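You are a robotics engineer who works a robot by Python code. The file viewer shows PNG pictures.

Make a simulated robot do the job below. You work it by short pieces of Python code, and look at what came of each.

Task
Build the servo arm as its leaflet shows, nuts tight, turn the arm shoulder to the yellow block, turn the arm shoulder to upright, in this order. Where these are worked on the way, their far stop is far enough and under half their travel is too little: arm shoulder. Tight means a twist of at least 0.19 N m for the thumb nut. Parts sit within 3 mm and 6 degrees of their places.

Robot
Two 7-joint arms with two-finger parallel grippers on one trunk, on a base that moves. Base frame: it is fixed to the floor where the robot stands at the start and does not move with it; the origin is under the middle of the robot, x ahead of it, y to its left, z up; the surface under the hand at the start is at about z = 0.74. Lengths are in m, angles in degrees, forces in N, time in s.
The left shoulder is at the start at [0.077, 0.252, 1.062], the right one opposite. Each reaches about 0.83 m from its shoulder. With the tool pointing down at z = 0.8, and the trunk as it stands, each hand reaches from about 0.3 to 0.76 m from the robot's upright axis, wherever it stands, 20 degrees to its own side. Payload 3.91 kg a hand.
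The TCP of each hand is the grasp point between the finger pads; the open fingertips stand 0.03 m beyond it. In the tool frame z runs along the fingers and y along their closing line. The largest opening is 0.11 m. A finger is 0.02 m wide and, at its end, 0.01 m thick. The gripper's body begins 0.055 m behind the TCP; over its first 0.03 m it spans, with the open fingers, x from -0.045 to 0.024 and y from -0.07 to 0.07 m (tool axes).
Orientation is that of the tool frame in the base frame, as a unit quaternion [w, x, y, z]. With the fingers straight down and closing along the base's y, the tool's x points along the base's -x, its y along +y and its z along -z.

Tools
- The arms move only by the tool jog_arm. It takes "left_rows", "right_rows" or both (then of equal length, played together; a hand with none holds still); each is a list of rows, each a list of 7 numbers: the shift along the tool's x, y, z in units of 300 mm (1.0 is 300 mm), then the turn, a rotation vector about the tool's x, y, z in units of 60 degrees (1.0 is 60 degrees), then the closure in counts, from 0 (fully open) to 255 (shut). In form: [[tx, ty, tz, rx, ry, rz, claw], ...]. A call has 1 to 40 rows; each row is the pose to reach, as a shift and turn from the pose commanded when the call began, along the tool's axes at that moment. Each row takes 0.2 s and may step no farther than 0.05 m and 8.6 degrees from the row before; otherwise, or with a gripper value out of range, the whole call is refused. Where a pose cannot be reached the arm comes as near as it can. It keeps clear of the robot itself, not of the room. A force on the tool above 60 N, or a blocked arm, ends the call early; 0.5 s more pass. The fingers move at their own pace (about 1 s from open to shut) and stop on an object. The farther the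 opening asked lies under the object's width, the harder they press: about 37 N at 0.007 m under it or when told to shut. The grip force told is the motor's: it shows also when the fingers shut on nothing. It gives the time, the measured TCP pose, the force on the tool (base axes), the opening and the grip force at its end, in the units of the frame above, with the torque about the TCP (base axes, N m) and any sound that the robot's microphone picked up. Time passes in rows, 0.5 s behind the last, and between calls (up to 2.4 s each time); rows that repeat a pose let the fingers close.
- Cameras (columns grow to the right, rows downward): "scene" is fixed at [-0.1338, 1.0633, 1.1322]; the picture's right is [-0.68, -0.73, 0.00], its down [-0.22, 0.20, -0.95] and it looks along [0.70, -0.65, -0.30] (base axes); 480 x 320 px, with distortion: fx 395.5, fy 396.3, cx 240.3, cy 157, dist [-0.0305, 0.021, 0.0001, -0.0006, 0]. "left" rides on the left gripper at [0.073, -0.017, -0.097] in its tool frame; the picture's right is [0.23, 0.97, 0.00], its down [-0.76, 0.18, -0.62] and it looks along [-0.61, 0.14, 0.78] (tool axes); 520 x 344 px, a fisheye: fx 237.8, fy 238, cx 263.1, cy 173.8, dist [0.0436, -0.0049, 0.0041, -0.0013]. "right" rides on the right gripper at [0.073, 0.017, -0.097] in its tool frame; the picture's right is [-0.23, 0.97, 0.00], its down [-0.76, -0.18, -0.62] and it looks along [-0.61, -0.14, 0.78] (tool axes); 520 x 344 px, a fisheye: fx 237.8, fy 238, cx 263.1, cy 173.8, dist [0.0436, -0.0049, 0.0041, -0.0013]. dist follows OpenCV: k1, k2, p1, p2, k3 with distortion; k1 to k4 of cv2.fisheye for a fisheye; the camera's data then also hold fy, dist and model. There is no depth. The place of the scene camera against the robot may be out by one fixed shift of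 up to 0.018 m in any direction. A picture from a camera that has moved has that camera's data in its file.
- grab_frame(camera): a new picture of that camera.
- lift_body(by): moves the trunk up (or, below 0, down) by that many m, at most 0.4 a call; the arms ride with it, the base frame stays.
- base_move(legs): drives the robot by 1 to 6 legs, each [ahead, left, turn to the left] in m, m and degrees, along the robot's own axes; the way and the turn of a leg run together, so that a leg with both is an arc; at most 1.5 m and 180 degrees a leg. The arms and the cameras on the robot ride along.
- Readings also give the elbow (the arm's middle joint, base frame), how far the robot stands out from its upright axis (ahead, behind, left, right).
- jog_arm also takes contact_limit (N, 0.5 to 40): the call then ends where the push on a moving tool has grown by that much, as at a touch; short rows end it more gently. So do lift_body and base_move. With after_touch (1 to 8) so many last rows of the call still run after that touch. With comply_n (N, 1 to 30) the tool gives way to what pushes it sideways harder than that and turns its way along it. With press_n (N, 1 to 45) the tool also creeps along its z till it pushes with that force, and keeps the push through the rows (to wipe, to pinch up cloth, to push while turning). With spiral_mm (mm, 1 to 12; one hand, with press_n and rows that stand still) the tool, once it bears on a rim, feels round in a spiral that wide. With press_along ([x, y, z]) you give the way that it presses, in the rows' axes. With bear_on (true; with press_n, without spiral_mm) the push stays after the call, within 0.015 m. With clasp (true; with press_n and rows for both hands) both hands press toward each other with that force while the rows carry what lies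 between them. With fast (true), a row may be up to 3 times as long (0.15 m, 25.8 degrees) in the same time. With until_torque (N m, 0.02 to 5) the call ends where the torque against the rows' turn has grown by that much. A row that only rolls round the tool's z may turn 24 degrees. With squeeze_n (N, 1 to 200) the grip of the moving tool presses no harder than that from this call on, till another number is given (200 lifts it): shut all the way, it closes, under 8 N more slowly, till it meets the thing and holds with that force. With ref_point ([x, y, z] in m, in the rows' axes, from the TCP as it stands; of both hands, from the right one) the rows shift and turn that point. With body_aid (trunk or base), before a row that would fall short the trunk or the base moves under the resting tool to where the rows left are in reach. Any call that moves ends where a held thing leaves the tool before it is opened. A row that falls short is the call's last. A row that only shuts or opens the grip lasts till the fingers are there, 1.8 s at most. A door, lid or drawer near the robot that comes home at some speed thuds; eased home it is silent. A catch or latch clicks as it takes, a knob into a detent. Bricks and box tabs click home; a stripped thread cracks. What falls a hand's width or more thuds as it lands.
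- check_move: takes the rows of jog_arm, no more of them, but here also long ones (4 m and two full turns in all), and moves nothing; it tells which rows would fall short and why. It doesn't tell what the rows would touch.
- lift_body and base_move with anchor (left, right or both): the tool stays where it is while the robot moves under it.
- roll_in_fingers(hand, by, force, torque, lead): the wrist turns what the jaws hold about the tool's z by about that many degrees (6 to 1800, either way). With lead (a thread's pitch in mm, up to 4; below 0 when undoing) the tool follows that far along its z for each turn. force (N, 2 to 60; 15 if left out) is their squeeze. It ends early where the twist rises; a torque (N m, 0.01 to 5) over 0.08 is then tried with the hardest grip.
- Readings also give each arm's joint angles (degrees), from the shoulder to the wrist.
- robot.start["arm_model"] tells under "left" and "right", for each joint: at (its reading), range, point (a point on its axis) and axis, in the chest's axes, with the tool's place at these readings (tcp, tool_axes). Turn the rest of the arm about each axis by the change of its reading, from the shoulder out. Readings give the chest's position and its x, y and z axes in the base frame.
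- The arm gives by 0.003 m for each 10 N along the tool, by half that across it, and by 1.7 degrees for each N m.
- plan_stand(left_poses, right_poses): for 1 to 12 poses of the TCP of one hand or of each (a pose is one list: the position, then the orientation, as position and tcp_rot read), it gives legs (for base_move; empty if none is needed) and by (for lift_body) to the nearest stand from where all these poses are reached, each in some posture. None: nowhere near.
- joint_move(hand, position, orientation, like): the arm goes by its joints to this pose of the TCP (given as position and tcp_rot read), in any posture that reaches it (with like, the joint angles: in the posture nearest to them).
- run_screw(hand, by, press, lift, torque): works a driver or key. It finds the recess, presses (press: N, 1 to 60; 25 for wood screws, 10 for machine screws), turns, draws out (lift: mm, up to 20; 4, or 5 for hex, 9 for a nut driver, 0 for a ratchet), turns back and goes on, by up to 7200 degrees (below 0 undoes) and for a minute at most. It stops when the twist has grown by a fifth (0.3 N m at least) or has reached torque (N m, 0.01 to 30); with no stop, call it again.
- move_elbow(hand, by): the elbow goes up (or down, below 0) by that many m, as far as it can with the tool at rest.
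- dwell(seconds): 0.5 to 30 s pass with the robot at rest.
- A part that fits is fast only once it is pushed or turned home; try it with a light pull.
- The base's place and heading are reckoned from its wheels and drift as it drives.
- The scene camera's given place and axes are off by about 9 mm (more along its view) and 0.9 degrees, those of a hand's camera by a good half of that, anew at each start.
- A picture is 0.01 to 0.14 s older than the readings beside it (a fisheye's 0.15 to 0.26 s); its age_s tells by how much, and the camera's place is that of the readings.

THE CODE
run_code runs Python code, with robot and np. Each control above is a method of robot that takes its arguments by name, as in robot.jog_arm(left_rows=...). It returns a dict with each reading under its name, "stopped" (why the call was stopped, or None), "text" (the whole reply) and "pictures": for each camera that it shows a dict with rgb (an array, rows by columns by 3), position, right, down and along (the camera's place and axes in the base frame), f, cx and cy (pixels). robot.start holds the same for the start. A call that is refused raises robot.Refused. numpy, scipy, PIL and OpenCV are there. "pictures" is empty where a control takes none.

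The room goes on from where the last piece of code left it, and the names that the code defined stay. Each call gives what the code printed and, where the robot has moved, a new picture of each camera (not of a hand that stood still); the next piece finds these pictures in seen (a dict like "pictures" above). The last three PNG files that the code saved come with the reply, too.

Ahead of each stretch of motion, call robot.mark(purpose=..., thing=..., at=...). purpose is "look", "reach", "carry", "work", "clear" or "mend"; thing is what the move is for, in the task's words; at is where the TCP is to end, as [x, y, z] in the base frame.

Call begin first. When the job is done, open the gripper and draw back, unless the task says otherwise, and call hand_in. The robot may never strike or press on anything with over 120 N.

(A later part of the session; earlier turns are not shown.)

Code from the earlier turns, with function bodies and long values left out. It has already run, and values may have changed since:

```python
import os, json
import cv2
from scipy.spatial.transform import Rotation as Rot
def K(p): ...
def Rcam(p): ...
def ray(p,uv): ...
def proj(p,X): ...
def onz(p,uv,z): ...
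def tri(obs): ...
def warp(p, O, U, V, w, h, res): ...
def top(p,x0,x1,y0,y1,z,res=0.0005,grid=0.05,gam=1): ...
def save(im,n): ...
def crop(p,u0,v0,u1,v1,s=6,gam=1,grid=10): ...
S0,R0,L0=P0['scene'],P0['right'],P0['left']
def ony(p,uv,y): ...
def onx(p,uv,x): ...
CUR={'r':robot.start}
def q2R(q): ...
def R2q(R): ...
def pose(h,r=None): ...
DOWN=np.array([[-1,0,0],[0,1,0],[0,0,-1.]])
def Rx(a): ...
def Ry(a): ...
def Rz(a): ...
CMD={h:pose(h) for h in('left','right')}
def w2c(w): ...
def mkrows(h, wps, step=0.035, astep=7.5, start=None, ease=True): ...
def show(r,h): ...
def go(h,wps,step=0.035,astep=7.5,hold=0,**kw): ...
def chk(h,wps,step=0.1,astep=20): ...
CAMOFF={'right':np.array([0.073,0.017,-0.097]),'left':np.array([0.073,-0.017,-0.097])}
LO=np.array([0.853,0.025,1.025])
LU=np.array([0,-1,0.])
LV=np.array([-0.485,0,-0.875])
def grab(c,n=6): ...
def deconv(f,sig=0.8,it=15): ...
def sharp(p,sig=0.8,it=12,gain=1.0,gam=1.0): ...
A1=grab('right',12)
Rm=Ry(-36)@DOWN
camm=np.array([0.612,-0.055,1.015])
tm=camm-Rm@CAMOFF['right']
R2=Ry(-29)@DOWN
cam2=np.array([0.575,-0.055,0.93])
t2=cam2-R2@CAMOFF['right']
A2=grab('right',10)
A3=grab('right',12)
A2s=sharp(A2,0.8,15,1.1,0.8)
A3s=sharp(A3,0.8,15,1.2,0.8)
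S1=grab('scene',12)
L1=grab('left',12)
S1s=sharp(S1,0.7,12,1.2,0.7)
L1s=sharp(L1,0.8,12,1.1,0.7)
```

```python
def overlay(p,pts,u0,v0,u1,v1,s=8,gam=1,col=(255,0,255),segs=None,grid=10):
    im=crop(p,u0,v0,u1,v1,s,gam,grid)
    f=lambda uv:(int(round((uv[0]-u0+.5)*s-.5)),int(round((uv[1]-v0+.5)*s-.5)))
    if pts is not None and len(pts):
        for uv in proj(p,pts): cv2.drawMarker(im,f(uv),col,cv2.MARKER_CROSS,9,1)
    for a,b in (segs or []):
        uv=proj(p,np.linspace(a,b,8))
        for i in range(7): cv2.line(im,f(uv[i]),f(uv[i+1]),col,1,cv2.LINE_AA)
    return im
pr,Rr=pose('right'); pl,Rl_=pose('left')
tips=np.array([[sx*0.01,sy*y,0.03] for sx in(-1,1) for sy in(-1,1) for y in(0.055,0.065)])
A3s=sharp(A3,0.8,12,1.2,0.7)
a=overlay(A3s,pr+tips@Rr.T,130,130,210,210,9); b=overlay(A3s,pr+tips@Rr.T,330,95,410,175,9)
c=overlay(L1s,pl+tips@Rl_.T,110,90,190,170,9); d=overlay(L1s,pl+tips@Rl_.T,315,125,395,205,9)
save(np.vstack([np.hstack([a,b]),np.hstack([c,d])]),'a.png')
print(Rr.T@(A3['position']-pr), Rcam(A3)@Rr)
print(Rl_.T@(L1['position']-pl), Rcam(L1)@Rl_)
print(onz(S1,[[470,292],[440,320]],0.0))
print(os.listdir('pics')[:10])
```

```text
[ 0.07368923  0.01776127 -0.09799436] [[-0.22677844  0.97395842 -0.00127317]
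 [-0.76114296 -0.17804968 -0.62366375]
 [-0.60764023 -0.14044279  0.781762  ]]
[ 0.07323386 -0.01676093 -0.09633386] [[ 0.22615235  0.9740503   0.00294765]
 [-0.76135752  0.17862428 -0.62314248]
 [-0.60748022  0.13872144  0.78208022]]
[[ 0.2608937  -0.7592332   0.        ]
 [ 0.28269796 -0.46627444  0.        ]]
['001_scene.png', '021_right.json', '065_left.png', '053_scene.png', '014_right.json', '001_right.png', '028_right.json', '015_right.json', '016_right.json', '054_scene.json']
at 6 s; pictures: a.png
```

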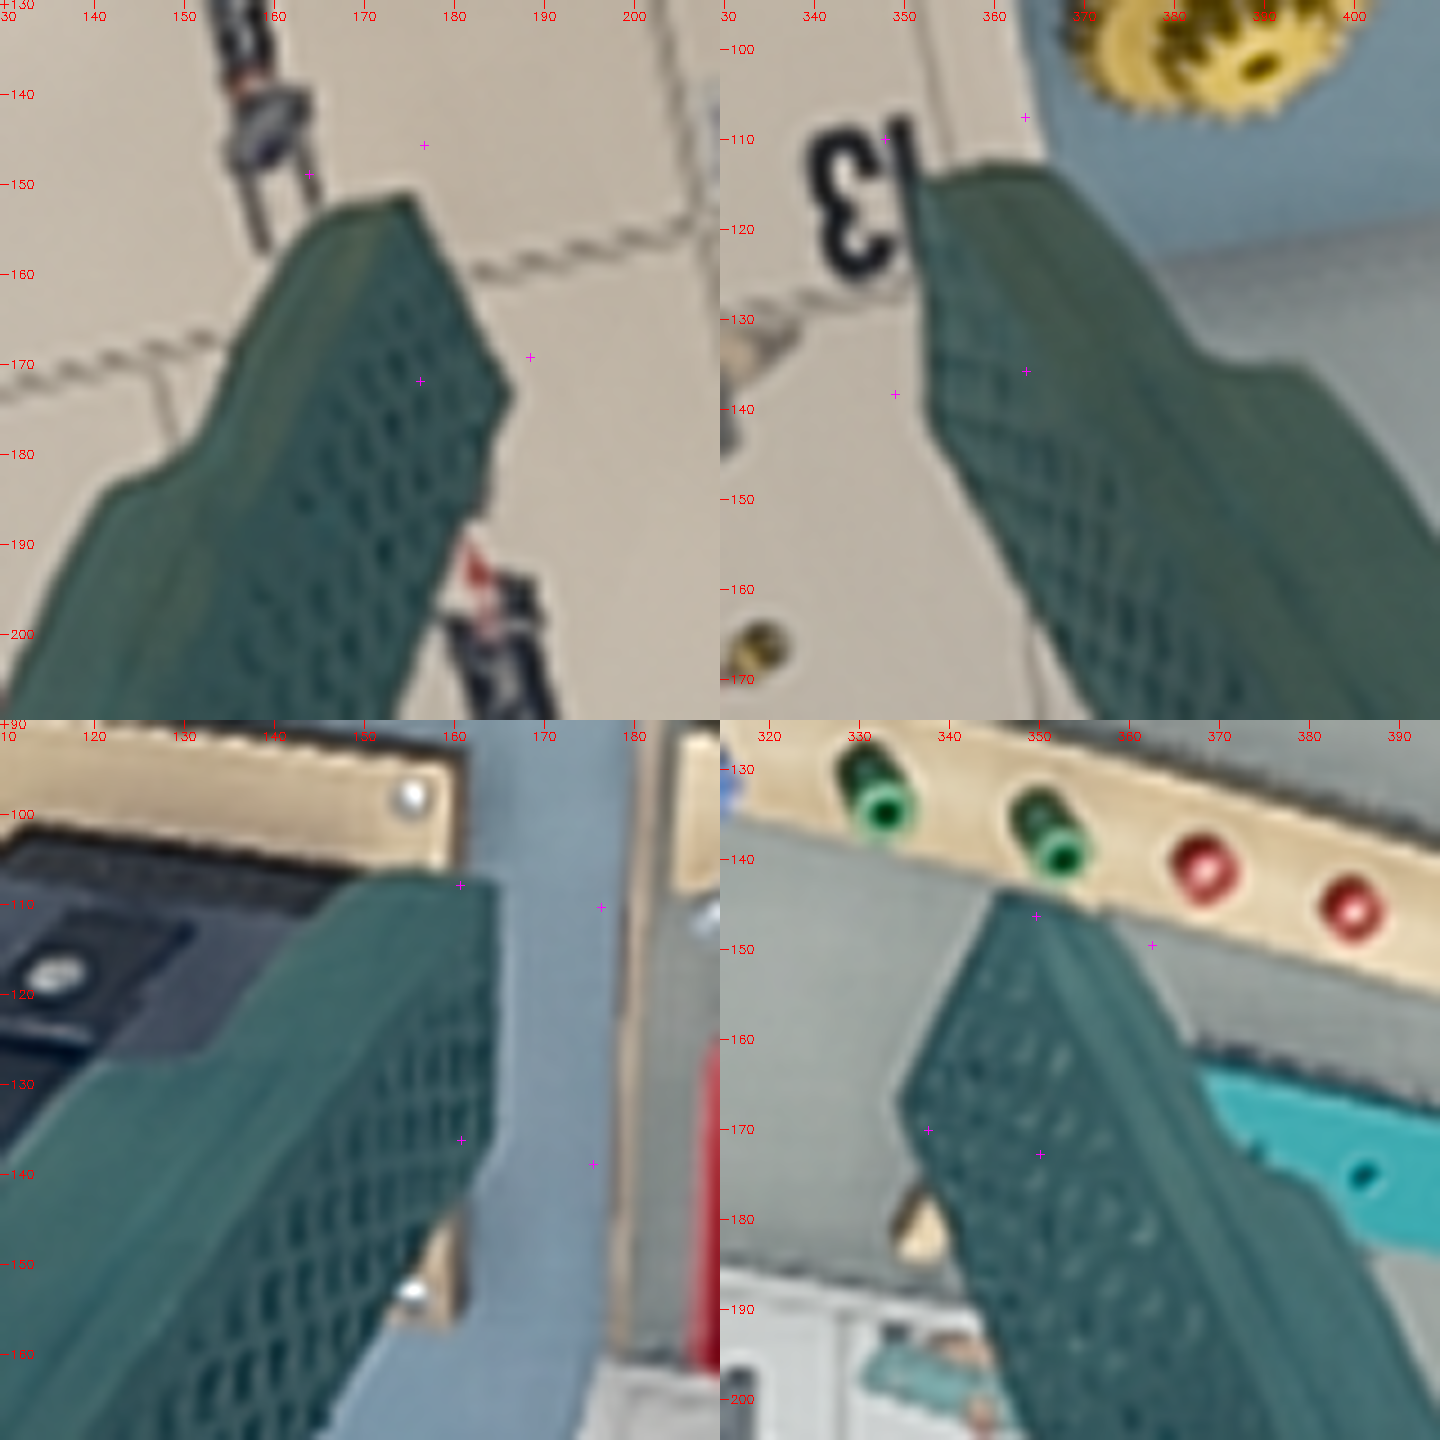

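```python
from scipy.optimize import least_squares
AM=robot.start['arm_model']
def fk(h,q,full=False):
    m=AM[h]; T=np.eye(4); pts=[]
    for i in range(7):
        a=np.array(m['axis'][i],float); a/=np.linalg.norm(a); o=np.array(m['point'][i])
        R=Rot.from_rotvec(a*np.radians(q[i]-m['at'][i])).as_matrix(); M=np.eye(4); M[:3,:3]=R; M[:3,3]=o-R@o
        pts.append(T[:3,:3]@o+T[:3,3]); T=T@M
    p=T[:3,:3]@np.array(m['tcp'])+T[:3,3]; R=T[:3,:3]@np.array(m['tool_axes']).T
    return (p,R,pts) if full else (p,R)
def chest(r=None):
    r=r or CUR['r']; return np.array(r['chest position']),np.array(r['chest axes']).T
cp,cR=chest()
for h in('left','right'):
    p,R=fk(h,CUR['r'][h+'_joint angles']); print(cp+cR@p,pose(h)[0],np.round(cR@R-pose(h)[1],3).max())
def ik(h,p,R,q0=None,cp=None,cR=None):
    if cp is None: cp,cR=chest()
    q0=np.array(CUR['r'][h+'_joint angles'] if q0 is None else q0,float); rg=np.array(AM[h]['range'])
    pc=cR.T@(np.array(p)-cp); Rc=cR.T@R
    def f(q):
        a,B=fk(h,q); return np.r_[(a-pc)*1000,Rot.from_matrix(B.T@Rc).as_rotvec()*200,(q-q0)*0.003]
    s=least_squares(f,np.clip(q0,rg[:,0]+1.1,rg[:,1]-1.1),bounds=(rg[:,0]+1,rg[:,1]-1)); 
    return np.round(s.x,0),round(float(np.linalg.norm(s.fun[:6])),1)
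def T(yaw=0,pitch=0): return Rz(yaw)@Ry(-pitch)@DOWN
tasks={'left':[('redservo',[.49,.19,.81],T()),('pocket',[.67,.16,.84],T()),('plate',[.40,.19,.78],T(10)),('nut1',[.435,.1,.78],T()),('stud',[.67,.2,.86],T()),('strip',[.435,.75,.78],T(-40)),('stripsock',[.62,-.07,.79],T()),('stripsockT',[.62,-.07,.79],T(0,20)),('link',[.83,.18,.83],T(10)),('linkT',[.83,.18,.82],T(10,25)),('orange',[.42,.34,.80],T(90)),('orange-',[.42,.34,.80],T(-90)),('top',[.62,.16,1.19],T())],
'right':[('nut2',[.53,-.26,.78],T()),('stud',[.67,.12,.87],T()),('sink',[.47,-.25,.78],T(-30)),('sock',[.62,-.01,.79],T()),('green',[.49,.11,.79],T()),('fore',[.42,-.32,.85],T()),('coup',[.41,-.21,.78],T()),('blue',[.49,-.08,.82],T()),('pinT',[.5,0.03,.80],T(0,-25)),('pinIn',[.56,.16,.88],T(0,65)),('pinIn2',[.56,.16,.98],T(0,90)),('top',[.62,.16,1.19],T())]}
for d in([0.06,0.14],[0.10,0.14],[0.14,0.14]):
    print('STAND',d)
    for h in tasks:
        for nme,p,R in tasks[h]:
            print(h,nme,*ik(h,p,R,q0=robot.start[h+'_joint angles'],cp=cp+[d[0],d[1],0],cR=cR))
```

```text
[0.46008721 0.38165528 1.03408781] [0.4608 0.3827 1.0347] 0.001
[ 0.68664332 -0.07093764  0.8818578 ] [ 0.6887 -0.0719  0.881 ] 0.002
STAND [0.06, 0.14]
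left redservo [-65. 146.  87. 119.  80. -78.  86.] 44.0
left pocket [-63. 146.  90.  98.  83. -67.  64.] 112.2
left plate [-65. 146.  79. 132.  74. -75. 110.] 43.1
left nut1 [-65. 146.  80. 127.  74. -62.  95.] 109.5
left stud [-60. 146.  90.  95.  86. -72.  62.] 86.6
left strip [-14.  82.  37.  95.  83. -80. -39.] 0.0
left stripsock [-65. 146.  83. 111.  75. -42.  81.] 267.7
left stripsockT [-65. 146.  81. 114.  54. -41.  88.] 259.3
left link [-64. 146.  90.  82.  82. -55.  60.] 179.8
left linkT [-65. 146.  87.  87.  58. -48.  70.] 153.3
left orange [-22. 146.  33. 134.  93. -45. 171.] 12.4
left orange- [-31. 139.  44. 136.  84. -57.  -2.] 0.0
left top [-24. 146.  90.  93. 118. -82.  63.] 129.3
right nut2 [  99.   70.  -78.  107. -100.   83. -144.] 0.0
right stud [ 116.    5.  -79.   61. -100.   96. -125.] 0.0
right sink [  98.   78.  -81.  120. -101.   80. -108.] 0.0
right sock [ 106.   30.  -80.   88. -104.   91. -123.] 0.0
right green [ 103.   19.  -83.  108. -107.   96.  -93.] 0.0
right fore [ 110.   95.  -82.  124.  -92.   85. -150.] 0.0
right coup [  98.   81.  -84.  134. -105.   80. -126.] 0.0
right blue [ 101.   52.  -75.  123. -102.   95. -111.] 0.0
right pinT [ 100.   27.  -75.   96.  -86.  106. -110.] 0.0
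right pinIn [ 121.    7. -107.  117. -159.  103.  -67.] 0.0
right pinIn2 [ 140.   -1. -119.  121. -163.  112.  -53.] 0.0
right top [ 158.  -15. -101.   22.  -58.  114. -139.] 0.0
STAND [0.1, 0.14]
left redservo [-65. 146.  86. 125.  80. -79.  92.] 40.5
left pocket [-63. 146.  90. 102.  83. -70.  69.] 97.4
left plate [-65. 146.  77. 138.  72. -74. 116.] 46.8
left nut1 [-65. 146.  78. 132.  73. -62. 100.] 110.2
left stud [-60. 146.  90. 100.  87. -75.  66.] 70.9
left strip [-21.  73.  47. 102.  79. -85. -41.] 0.0
left stripsock [-65. 146.  82. 115.  74. -43.  84.] 258.7
left stripsockT [-65. 146.  81. 118.  54. -43.  91.] 252.3
left link [-64. 146.  90.  85.  82. -58.  62.] 157.3
left linkT [-65. 146.  87.  91.  57. -52.  74.] 132.4
left orange [-19. 146.  30. 139.  94. -42. 171.] 25.8
left orange- [-26. 143.  37. 143.  80. -51.   8.] 1.6
left top [-21. 146.  90.  96. 121. -83.  67.] 115.7
right nut2 [  99.   76.  -80.  115. -100.   81. -141.] 0.0
right stud [ 115.   10.  -78.   75. -100.   98. -117.] 0.0
right sink [  99.   84.  -84.  128. -102.   78. -105.] 0.0
right sock [ 104.   34.  -79.   99. -105.   92. -117.] 0.0
right green [ 101.   20.  -84.  115. -108.   97.  -87.] 0.0
right fore [ 112.  102.  -86.  131.  -92.   84. -151.] 0.0
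right coup [  98.   87.  -88.  141. -108.   78. -123.] 0.0
right blue [ 100.   55.  -75.  131. -102.   95. -106.] 0.0
right pinT [  98.   30.  -75.  105.  -86.  104. -104.] 0.0
right pinIn [ 121.    4. -109.  123. -157.  109.  -62.] 0.0
right pinIn2 [ 150.   -9. -123.  126. -149.  114.  -39.] 0.0
right top [ 155.   -4.  -84.   48.  -67.  114. -122.] 0.0
STAND [0.14, 0.14]
left redservo [-65. 146.  85. 132.  78. -79.  98.] 40.2
left pocket [-63. 146.  90. 107.  83. -72.  73.] 84.9
left plate [-65. 146.  75. 143.  70. -73. 121.] 53.5
left nut1 [-65. 146.  77. 136.  71. -62. 105.] 113.6
left stud [-60. 146.  90. 105.  87. -78.  71.] 57.5
left strip [-27.  66.  55. 107.  77. -87. -43.] 0.0
left stripsock [-65. 146.  82. 118.  74. -43.  88.] 251.7
left stripsockT [-65. 146.  80. 122.  53. -44.  94.] 247.5
left link [-64. 146.  90.  89.  82. -62.  65.] 136.4
left linkT [-65. 146.  87.  95.  57. -57.  77.] 113.7
left orange [-18. 146.  28. 143.  95. -40. 171.] 40.0
left orange- [-28. 146.  37. 143.  85. -50.   7.] 29.0
left top [-19. 146.  90. 100. 125. -85.  70.] 103.6
right nut2 [ 100.   82.  -83.  123. -101.   79. -138.] 0.0
right stud [ 113.   13.  -78.   86. -100.   99. -109.] 0.0
right sink [ 100.   90.  -88.  135. -104.   76. -103.] 0.0
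right sock [ 102.   37.  -79.  108. -106.   93. -110.] 0.0
right green [ 100.   19.  -85.  122. -109.   99.  -80.] 0.0
right fore [ 114.  109.  -89.  137.  -93.   84. -152.] 0.0
right coup [   8.  104.   -7.  143. -104.   62. -122.] 19.2
right blue [  99.   57.  -76.  139. -103.   96. -100.] 0.0
right pinT [ 96.  32. -76. 114. -85. 103. -98.] 0.0
right pinIn [ 125.   -1. -112.  128. -151.  114.  -53.] 0.0
right pinIn2 [ 159.  -18. -124.  130. -136.  114.  -26.] 0.0
right top [ 154.    1.  -79.   61.  -65.  114. -111.] 0.0
at 6 s; pictures: none, as the robot has not moved
```

```python
QL=[110,30,75,100,95,-95,100]
for d in([0.0,0.0],[0.08,0.10],[0.11,0.12],[0.11,0.16]):
    print('STAND',d)
    for h in ['left']:
        for nme,p,R in tasks[h]:
            print(h,nme,*ik(h,p,R,q0=QL,cp=cp+[d[0],d[1],0],cR=cR))
P=lambda L:[list(map(float,p))+list(map(float,R2q(R))) for _,p,R in L]
r=robot.plan_stand(left_poses=P([t for t in tasks['left'] if t[0] not in('orange','link','stripsock')]),right_poses=P(tasks['right'])); print(r)
r=robot.plan_stand(left_poses=P([('g',[.85,.75,.8],T(30))])); print(r)
```

```text
STAND [0.0, 0.0]
left redservo [  82.   33.  -48.  109.   61. -114.   57.] 0.0
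left pocket [  99.    6.  -36.   52.   37. -109.   25.] 0.0
left plate [  70.   39.  -48.  127.   60. -114.   76.] 0.0
left nut1 [  79.   24.  -57.  114.   57. -114.   71.] 0.0
left stud [ 100.   10.  -35.   55.   39. -112.   22.] 0.0
left strip [ 74.  61.  -7.  41.  47. -96. -79.] 0.0
left stripsock [103. -22. -43.  27.  33. -94.  38.] 0.0
left stripsockT [ 91. -11. -54.  60.  25. -93.  52.] 0.0
left link [116.  -1. -61.  11.  59. -73.  21.] 84.4
left linkT [110.  -6. -12.  11.   2. -60.  20.] 31.6
left orange [  55.   52.  -20.  122.   63. -114.  131.] 0.0
left orange- [  58.   55.  -24.  122.   65. -111.  -47.] 0.0
left top [ 156.    4. -107.   27.  118. -114.   24.] 0.0
STAND [0.08, 0.1]
left redservo [  86.   25.  -62.  119.   65. -114.   81.] 0.0
left pocket [  94.    5.  -48.   74.   48. -114.   48.] 0.0
left plate [  79.   27.  -69.  134.   60. -114.  103.] 0.0
left nut1 [  83.   11.  -71.  117.   58. -114.   92.] 0.0
left stud [  97.   13.  -51.   78.   56. -114.   49.] 0.0
left strip [  19.   61.   30.   90.   61. -103.  -54.] 0.0
left stripsock [112. -22. -90.  41.  81. -84.  63.] 8.2
left stripsockT [ 91. -22. -63.  59.  25. -95.  65.] 0.0
left link [115. -10. -51.  11.  49. -82.  29.] 38.8
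left linkT [100.  -8. -34.  37.  15. -80.  37.] 0.0
left orange [  62.   50.  -39.  141.   66. -114.  158.] 0.0
left orange- [  62.   50.  -39.  141.   66. -114.  -22.] 0.0
left top [ 155.    8.  -86.   56.  114. -114.   54.] 0.0
STAND [0.11, 0.12]
left redservo [  86.   23.  -65.  123.   65. -114.   88.] 0.0
left pocket [  94.    7.  -53.   80.   53. -114.   56.] 0.0
left plate [  81.   23.  -74.  136.   60. -114.  111.] 0.0
left nut1 [  84.    8.  -75.  119.   58. -114.   98.] 0.0
left stud [  97.   14.  -54.   85.   61. -114.   57.] 0.0
left strip [  12.   56.   38.   99.   60. -107.  -53.] 0.0
left stripsock [111. -22. -90.  47.  80. -84.  69.] 10.3
left stripsockT [ 95. -22. -73.  61.  35. -94.  73.] 0.0
left link [114. -13. -42.  11.  40. -86.  30.] 21.6
left linkT [ 96.  -4. -41.  51.  19. -87.  43.] 0.0
left orange [  85.   57.  -67.  143.   72. -100.  171.] 10.9
left orange- [ 126.   57. -112.  143.   78.  -77.   -3.] 10.9
left top [ 155.    8.  -83.   63.  115. -114.   62.] 0.0
STAND [0.11, 0.16]
left redservo [  88.   16.  -68.  118.   64. -114.   90.] 0.0
left pocket [  94.   -0.  -52.   75.   49. -114.   56.] 0.0
left plate [  83.   16.  -77.  131.   60. -114.  114.] 0.0
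left nut1 [  84.    1.  -75.  112.   56. -114.   98.] 0.0
left stud [  98.    7.  -55.   80.   58. -114.   58.] 0.0
left strip [  10.   55.   37.  107.   61. -108.  -46.] 0.0
left stripsock [111. -22. -90.  50.  79. -79.  72.] 36.7
left stripsockT [108. -22. -90.  59.  55. -81.  83.] 22.4
left link [113. -18. -22.  11.  19. -86.  32.] 30.7
left linkT [ 99. -11. -40.  42.  15. -84.  44.] 0.0
left orange [  70.   43.  -53.  143.   65. -114.  171.] 8.5
left orange- [109.  50. -94. 143.  75. -89.   4.] 4.9
left top [ 155.    1.  -82.   56.  114. -114.   62.] 0.0
{'stopped': None, 'text': 'legs: [[0.15, 0.075, 0.0]]\nby: 0.1', 'legs': [[0.15, 0.075, 0.0]], 'by': 0.1, 'pictures': {}}
{'stopped': None, 'text': 'legs: [[0.3, 0.3, 0.0]]\nby: 0.0', 'legs': [[0.3, 0.3, 0.0]], 'by': 0.0, 'pictures': {}}
at 6 s; pictures: scene
```

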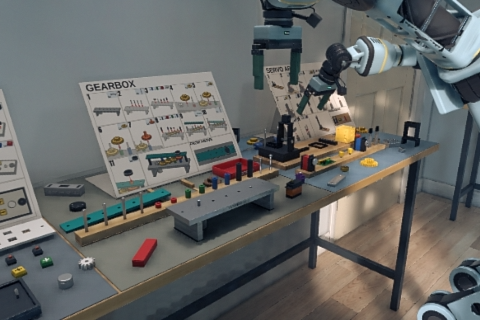

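```python
robot.mark(purpose='clear',thing='servo arm leaflet',at=[0.40,-0.30,0.95])
r=go('right',[([0.60,-0.05,0.95],T(15,5),0)],step=0.03)
A4=grab('right',8)
r=go('right',[([0.40,-0.30,0.95],T(-20,0),0)],step=0.035)
A5=grab('right',8)
f=lambda p,g=0.7:cv2.resize(sharp(p,0.8,12,1.15,g)['rgb'][:260],None,fx=3,fy=3,interpolation=cv2.INTER_CUBIC)[::-1,::-1].copy()
save(f(A4),'a.png'); save(f(A5),'b.png')
```

```text
t 7.1 stopped: None | p [ 0.5995 -0.0505  0.9503] z [ 0.084  0.021 -0.996] y [-0.262  0.965 -0.001] F [0.3, 0.4, 0.4] M [0.0, 0.02, 0.0] w 0.1103 gf 0.1 q [126.9, 13.7, -83.3, 73.3, -91.5, 95.2, -135.6]
   > right joints allow a turn about the tool's z of: [310.0, -30.0]
t 9.6 stopped: None | p [ 0.4001 -0.3007  0.9501] z [-0.004  0.001 -1.   ] y [ 0.341  0.94  -0.001] F [-0.9, 0.2, 0.1] M [-0.01, -0.01, 0.01] w 0.1103 gf 0.0 q [124.6, 67.7, -77.1, 127.7, -79.8, 101.3, -99.0]
   > right joints allow a turn about the tool's z of: [270.0, -70.0]
at 10 s; pictures: scene, right, a.png, b.png
```

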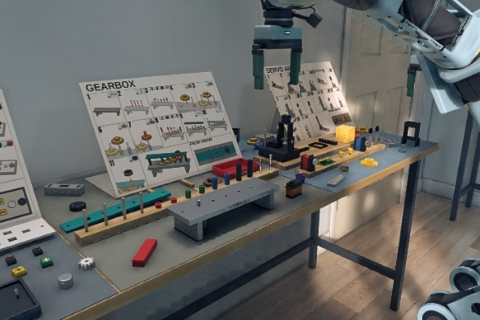

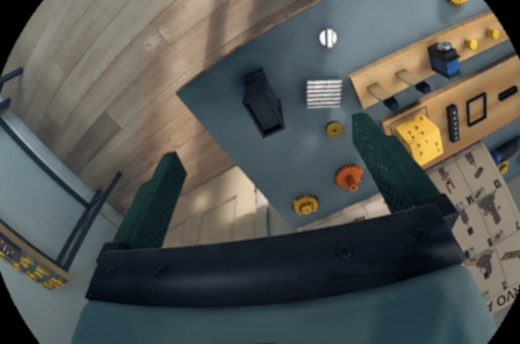

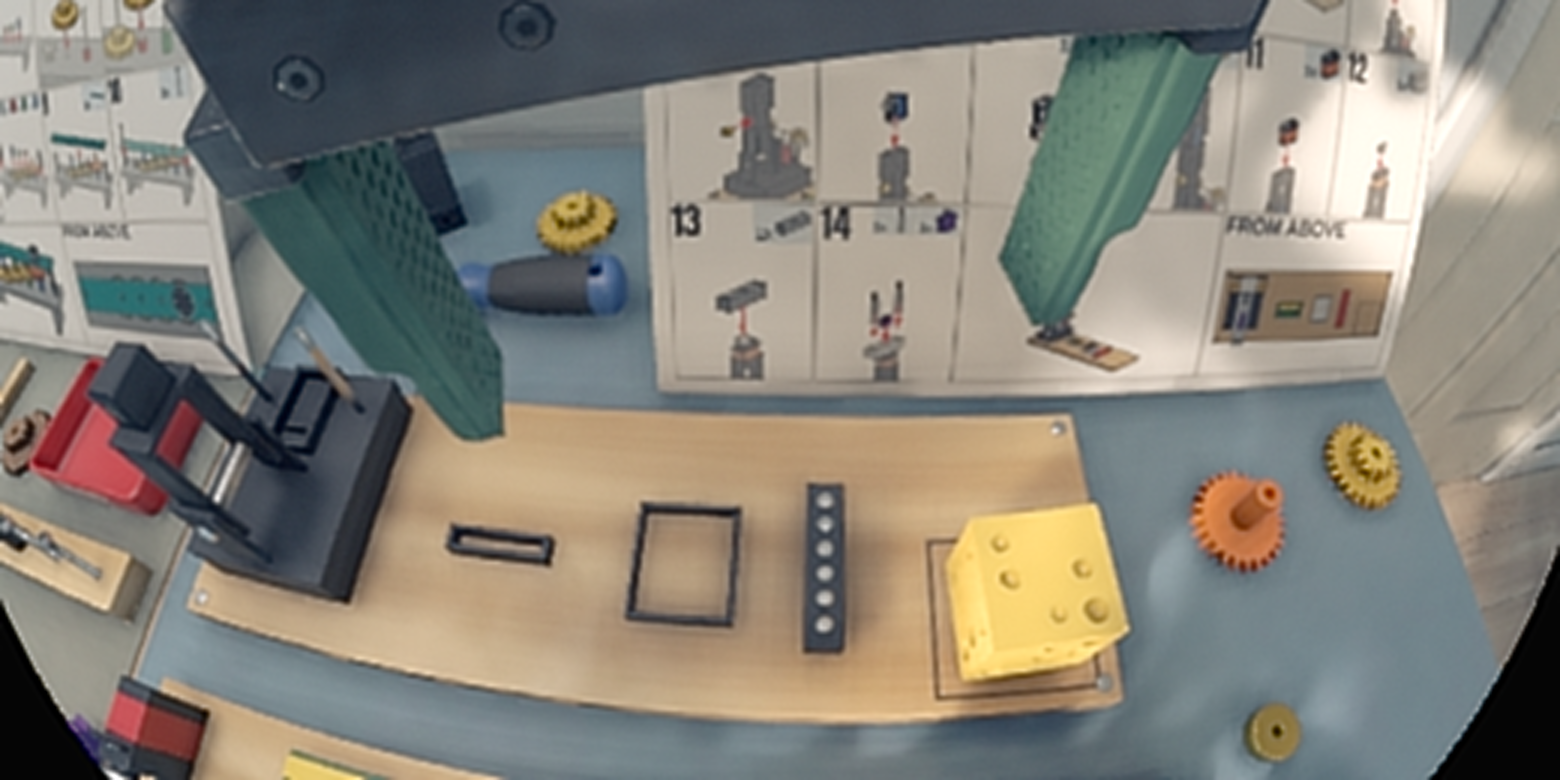

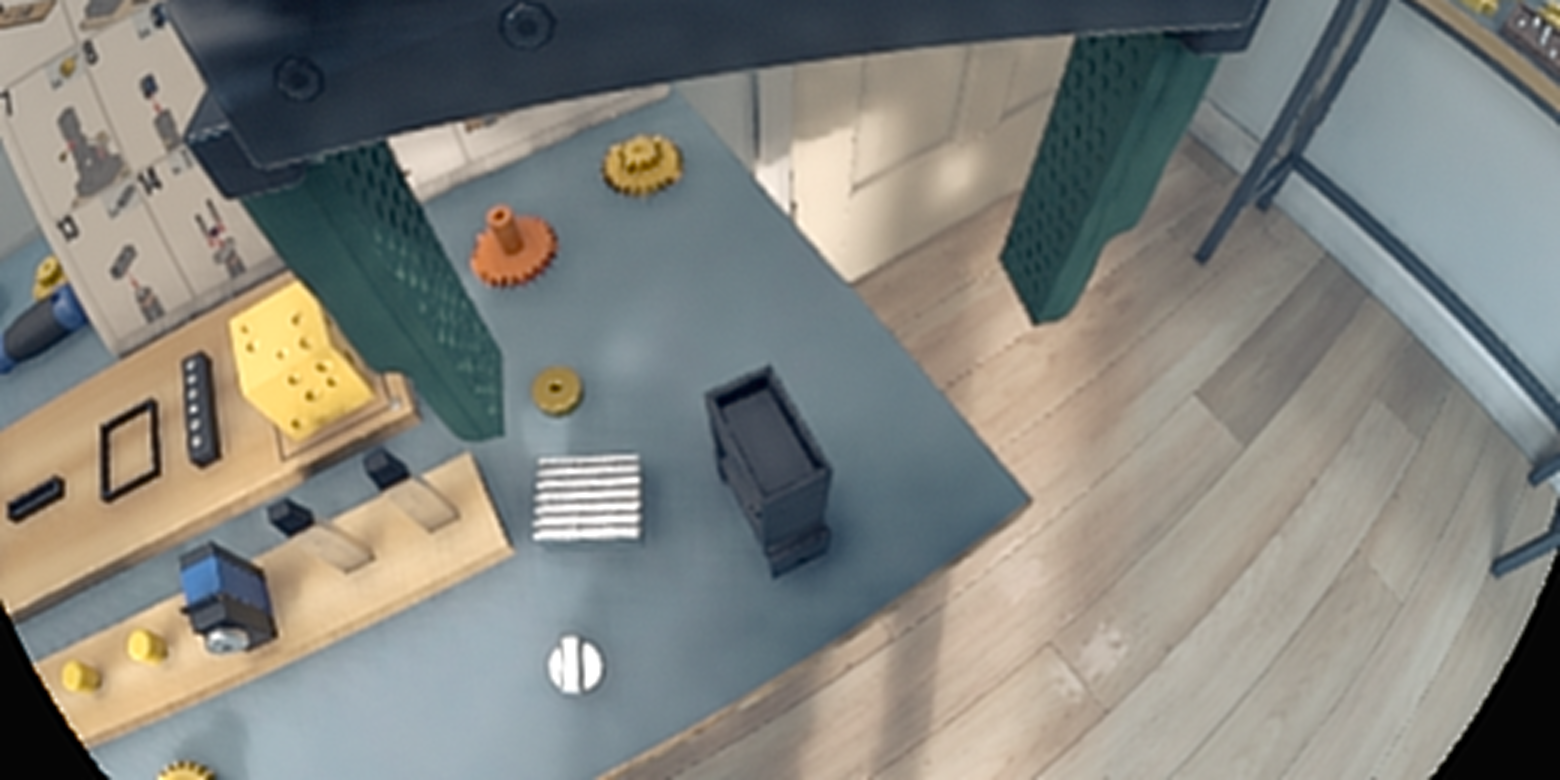

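```python
print(r['pictures'].keys())
pr,Rr=pose('right')
for p in (A5,seen['right'])+tuple(r['pictures'].values()):
    if p['model']=='fisheye': print(np.round(Rr.T@(p['position']-pr),5),p['position'],np.round(Rcam(p)@Rr,4).ravel())
print(open('pics/'+sorted(f for f in os.listdir('pics') if f.endswith('right.json'))[-1]).read())
# static mask of gripper
def gmask(side):
    m=np.ones((344,520),np.uint8)*255
    if side=='right':
        polys=[[(176,146),(192,172),(172,236),(400,205),(345,140),(345,108),(372,106),(465,200),(520,260),(520,344),(0,344),(80,262),(100,230),(140,170),(160,148)]]
    else:
        polys=[[(170,102),(170,140),(135,198),(360,232),(328,168),(342,137),(362,141),(425,232),(460,290),(520,344),(0,344),(0,240),(45,195),(110,128),(146,102)]]
    cv2.fillPoly(m,[np.array(q) for q in polys],0)
    yy,xx=np.mgrid[:344,:520]; m[np.hypot(xx-263,yy-174)>268]=0; m[:4]=0
    return m
MASK={h:gmask(h) for h in('left','right')}
def planematch(pa,pb,O,U,V,w,h,res,ma,mb,search=0.012,half=14,nmax=150,thr=0.9):
    def W(p,m):
        q=dict(p); q['rgb']=cv2.cvtColor(p.get('f32',p['rgb'].astype(np.float32)),cv2.COLOR_RGB2GRAY); a=warp(q,O,U,V,w,h,res)
        q['rgb']=m; k=warp(q,O,U,V,w,h,res)>250
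        return a,k.astype(np.uint8)
    a,ka=W(pa,ma); b,kb=W(pb,mb); s=int(search/res)
    ke=cv2.erode(ka&kb,np.ones((2*half+9,2*half+9),np.uint8),borderValue=0)
    c=cv2.goodFeaturesToTrack(cv2.GaussianBlur(a,(0,0),1.5),nmax,0.02,half,mask=ke,blockSize=9)
    out=[]
    if c is None: return out
    for x,y in c[:,0].astype(int):
        t=a[y-half:y+half+1,x-half:x+half+1]; x0=max(0,x-half-s);y0=max(0,y-half-s)
        R=cv2.matchTemplate(b[y0:y+half+s+1,x0:x+half+s+1],t,cv2.TM_CCOEFF_NORMED)
        j,i=np.unravel_index(R.argmax(),R.shape)
        if R[j,i]<thr or not(0<i<R.shape[1]-1 and 0<j<R.shape[0]-1): continue
        g=np.array([R[j,i+1]-R[j,i-1],R[j+1,i]-R[j-1,i]])/2
        H=np.array([[R[j,i+1]-2*R[j,i]+R[j,i-1],(R[j+1,i+1]-R[j+1,i-1]-R[j-1,i+1]+R[j-1,i-1])/4],[0,R[j+1,i]-2*R[j,i]+R[j-1,i]]]);H[1,0]=H[0,1]
        ev=np.linalg.eigvalsh(-H)
        if ev[0]<0.2*ev[1]: continue
        d=-np.linalg.solve(H,g); xb=x0+i+half+d[0]; yb=y0+j+half+d[1]
        if not kb[int(yb),int(xb)]: continue
        Xa=np.array(O)+x*res*np.array(U)+y*res*np.array(V); Xb=np.array(O)+xb*res*np.array(U)+yb*res*np.array(V)
        out.append((proj(pa,Xa)[0],proj(pb,Xb)[0]))
    return out
RP={'R0':R0,'A1':A1,'A2':A2,'A3':A3,'A4':A4,'A5':A5}
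MT=[]
import itertools
for a,b in itertools.combinations(RP,2):
    m1=planematch(RP[a],RP[b],LO+0.02*LU,LU,LV,0.40,0.31,0.0006,MASK['right'],MASK['right'])
    m2=planematch(RP[a],RP[b],[0.80,0.25,0.758],[0,-1,0],[-1,0,0],0.68,0.45,0.0007,MASK['right'],MASK['right'],half=12)
    print(a,b,len(m1),len(m2)); MT+=[(a,b,u,v) for u,v in m1+m2]
```

```text
dict_keys([])
[ 0.07211  0.01733 -0.09833] [ 0.3386 -0.2599  1.0487] [-0.2269  0.9739 -0.0013 -0.7595 -0.1778 -0.6258 -0.6096 -0.141   0.7801]
[ 0.07211  0.01733 -0.09833] [ 0.3386 -0.2599  1.0487] [-0.2269  0.9739 -0.0013 -0.7595 -0.1778 -0.6258 -0.6096 -0.141   0.7801]
{"position": [0.3386, -0.2599, 1.0487], "right": [0.5452, 0.8383, -0.0003], "down": [0.6559, -0.4264, 0.6229], "along": [0.522, -0.3397, -0.7824], "f": 237.8, "cx": 263.1, "cy": 173.8, "fy": 238.0, "dist": [0.0436, -0.0049, 0.0041, -0.0013], "model": "fisheye", "age_s": 0.228}
R0 A1 0 0
R0 A2 6 1
R0 A3 18 28
R0 A4 15 43
R0 A5 4 17
A1 A2 98 0
A1 A3 37 0
A1 A4 31 2
A1 A5 7 0
A2 A3 57 1
A2 A4 55 7
A2 A5 0 0
A3 A4 72 33
A3 A5 21 6
A4 A5 19 16
at 10 s; pictures: none, as the robot has not moved
```

```python
def orth(M):
    u,s,vt=np.linalg.svd(M); return u@vt
RCN={'right':orth(np.array([[-0.2268,0.9739,0],[-0.7620,-0.1774,-0.6228],[-0.6066,-0.1412,0.7824]])),'left':orth(np.array([[0.2268,0.9739,0],[-0.7620,0.1774,-0.6228],[-0.6066,0.1412,0.7824]]))}
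def toolof(p,h):
    R=orth(np.array(p.get('Rg',Rcam(p)))).T@RCN[h]; return np.array(p.get('pg',p['position']))-R@CAMOFF[h],R
def camat(p,h,tp,tR,d):
    q=dict(p); q.setdefault('pg',np.array(p['position'])); q.setdefault('Rg',Rcam(p))
    Rc=RCN[h]@Rot.from_rotvec(d[3:]).as_matrix().T@tR.T
    q['position']=tp+tR@(CAMOFF[h]+d[:3]); q['right'],q['down'],q['along']=Rc; q['tp']=tp;q['tR']=tR; return q
TIPOBS={'right':[((1,-1),(175.0,151.0)),((-1,-1),(186.5,173.5)),((1,1),(351.3,114.5)),((-1,1),(352.3,141.5))],'left':[((1,-1),(165.0,107.5)),((-1,-1),(164.5,136.0)),((1,1),(345.3,143.0)),((-1,1),(334.0,167.3))]}
def tipres(h,d,g,p):
    q=camat(p,h,np.zeros(3),np.eye(3),d)
    return np.concatenate([proj(q,[[s[0]*g[0],s[1]*g[1],g[2]]])[0]-uv for s,uv in TIPOBS[h]])
def epi(pa,pb,ua,ub):
    da=ray(pa,ua);db=ray(pb,ub); t=pb['position']-pa['position']; t=t/np.linalg.norm(t)
    na=np.cross(t,da); nb=np.cross(t,db)
    return 238*np.sum(na*db,1)/np.sqrt(np.sum(na**2,1)+np.sum(nb**2,1))
def group(MT):
    G={}
    for a,b,u,v in MT: G.setdefault((a,b),[]).append(np.r_[u,v])
    return {k:np.array(v) for k,v in G.items()}
def ba(h,PS,MT,tipw=1/0.5,gs=(0.0005,0.0005,0.002),sp=0.0005,sr=0.1):
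    G=group(MT); names=list(PS); T0={k:toolof(PS[k],h) for k in names}
    def cams(x): return {k:camat(PS[k],h,T0[k][0]+x[9+6*i:12+6*i],Rot.from_rotvec(x[12+6*i:15+6*i]).as_matrix()@T0[k][1],x[:6]) for i,k in enumerate(names)}
    def f(x):
        x=x*1e-3; C=cams(x); e=np.concatenate([epi(C[a],C[b],m[:,:2],m[:,2:]) for (a,b),m in G.items()])/0.25
        e=np.sign(e)*np.sqrt(2*np.log1p(e*e/2))
        pr=x[9:].reshape(-1,6)/np.array([sp]*3+[np.radians(sr)]*3)
        return np.r_[e,pr.ravel(),tipres(h,x[:6],np.array([0.01,0.055,0.03])+x[6:9],PS[names[0]])*tipw,x[6:9]/np.array(gs),x[:3]/0.005,x[3:6]/0.01]
    s=least_squares(f,np.zeros(9+6*len(names))); x=s.x*1e-3; C=cams(x)
    e=np.concatenate([epi(C[a],C[b],m[:,:2],m[:,2:]) for (a,b),m in G.items()])
    cov=np.linalg.inv(s.jac.T@s.jac)
    print('d mm',np.round(x[:3]*1e3,2),'rot deg',np.round(np.degrees(x[3:6]),2),'tip',np.round(x[6:9]*1e3,2),'sd',np.round(np.sqrt(np.diag(cov))[:9],2),'med',np.median(abs(e)))
    print(np.round(tipres(h,x[:6],np.array([0.01,0.055,0.03])+x[6:9],PS[names[0]]),2))
    for i,k in enumerate(names): print(k,np.round(x[9+6*i:12+6*i]*1e3,2),np.round(np.degrees(x[12+6*i:15+6*i]),2))
    return x[:6],C
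dR,CR=ba('right',RP,MT)
_=ba('right',RP,MT,tipw=0.001)
```

```text
d mm [ 3.02 -0.58  2.63] rot deg [-0.34 -0.54 -0.38] tip [-0.38  0.85 -0.34] sd [0.52 0.34 1.27 1.76 2.5  1.3  0.18 0.4  1.25] med 0.06320501680674295
[-0.01 -0.48  0.13 -0.33  0.19  0.44 -0.33  0.57]
R0 [-0.8  -0.56  0.54] [-0.13 -0.06 -0.16]
A1 [-1.36  0.08  0.11] [0.06 0.2  0.05]
A2 [ 0.64 -2.15 -0.9 ] [0.08 0.12 0.07]
A3 [ 1.18  0.85 -0.29] [-0.   -0.14 -0.02]
A4 [-0.04  1.13  0.28] [-0.13 -0.11 -0.02]
A5 [0.39 0.65 0.26] [ 0.05 -0.08  0.28]
d mm [4.88 0.85 1.86] rot deg [-0.26 -0.36 -0.45] tip [-0.  0.  0.] sd [0.95 1.73 1.49 1.89 2.8  1.62 0.5  0.5  2.  ] med 0.06394248817661097
[ 0.88  1.03  1.25  1.72 -3.63  3.26 -3.95  3.99]
R0 [-0.63 -0.74  0.44] [-0.13 -0.05 -0.18]
A1 [-1.3   0.24  0.41] [0.07 0.2  0.06]
A2 [ 0.62 -2.06 -0.76] [0.08 0.11 0.08]
A3 [ 0.93  0.75 -0.21] [ 0.   -0.13 -0.02]
A4 [ 0.09  1.53 -0.17] [-0.06 -0.09 -0.03]
A5 [0.29 0.28 0.29] [-0.   -0.08  0.22]
at 10 s; pictures: none, as the robot has not moved
```

```python
robot.mark(purpose='reach',thing='red shoulder servo',at=[0.57,0.47,1.03])
r=robot.base_move(legs=[[0.11,0.09,0]]); CUR['r']=r; print(r['text'])
for h in CMD: CMD[h]=pose(h)
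B1=grab('right',8); LB1=grab('left',8)
```

```text
time: 11.4
left_position: [0.5706, 0.4708, 1.0329]
left_tcp_rot: [0.0, 0.001, 1.0, 0.0]
left_ft_force: [-0.2, 0.2, 0.2]
left_moment: [-0.02, -0.05, 0.01]
left_gripper_width: 0.11
left_finger_force: 0.0
left_joint angles: [2.6, 120.6, 40.7, 105.4, 117.1, -89.5, 33.3]
left_elbow: [0.2993, 0.6167, 1.2131]
right_position: [0.5093, -0.2112, 0.9507]
right_tcp_rot: [-0.001, 0.175, 0.985, 0.001]
right_ft_force: [-0.1, -0.5, -0.6]
right_moment: [0.06, -0.01, 0.01]
right_gripper_width: 0.1103
right_finger_force: 0.1
right_joint angles: [124.6, 67.6, -77.1, 127.7, -79.9, 101.3, -98.9]
right_elbow: [0.3379, -0.4594, 1.0732]
trunk travel left (down, up): [-0.325, 0.189]
robot x, y, heading: [0.1073, 0.0889, -0.0]
stands out: [0.512, 0.311, 0.608, 0.618]
chest position: [0.1689, 0.0896, 1.0726]
chest axes: [[0.8455, -0.0023, -0.5339], [0.0026, 1.0, -0.0003], [0.5339, -0.0011, 0.8455]]
at 11 s; pictures: scene, right, left
```

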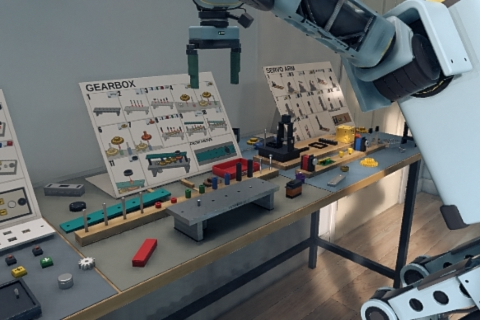

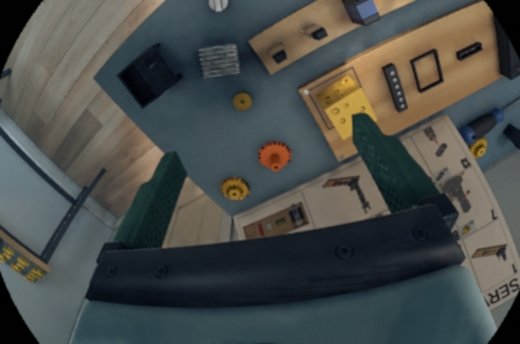

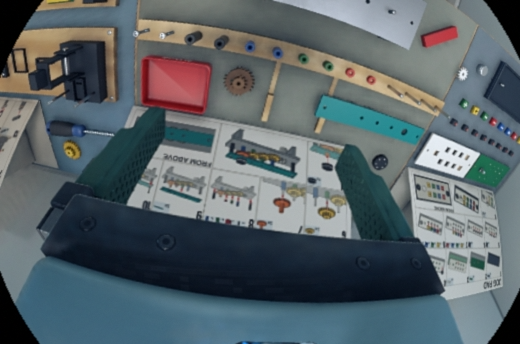

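```python
def cal(p,h):
    tp,tR=toolof(p,h); return camat(p,h,tp,tR,DM[h])
DM={'right':dR,'left':np.zeros(6)}
avgR=dict(A4); avgR['f32']=np.mean([p['f32'] for p in(A1,A2,A3,A4,A5,B1)],0); avgL=dict(L1); avgL['f32']=(L1['f32']+LB1['f32'])/2
aR=sharp(avgR,0.8,10,2.5,0.7); aL=sharp(avgL,0.8,10,2.5,0.7)
SC={'right':[(112,271.5),(161.7,271),(344.3,251.3),(420.3,233.3)],'left':[(87.3,223.3),(165.7,241.3),(363,263),(415.7,263)]}
rows=[]
for h,a in(('right',aR),('left',aL)):
    rows.append(np.hstack([crop(a,int(u)-14,int(v)-14,int(u)+14,int(v)+14,13,grid=5) for u,v in SC[h]]))
save(np.vstack(rows),'a.png')
save(crop(sharp(LB1,0.8,12,1.6,0.6),20,20,150,170,8),'b.png')
save(crop(sharp(A4,0.8,12,1.6,0.6),365,45,495,170,10),'c.png')
```

```text
at 11 s; pictures: a.png, b.png, c.png
```

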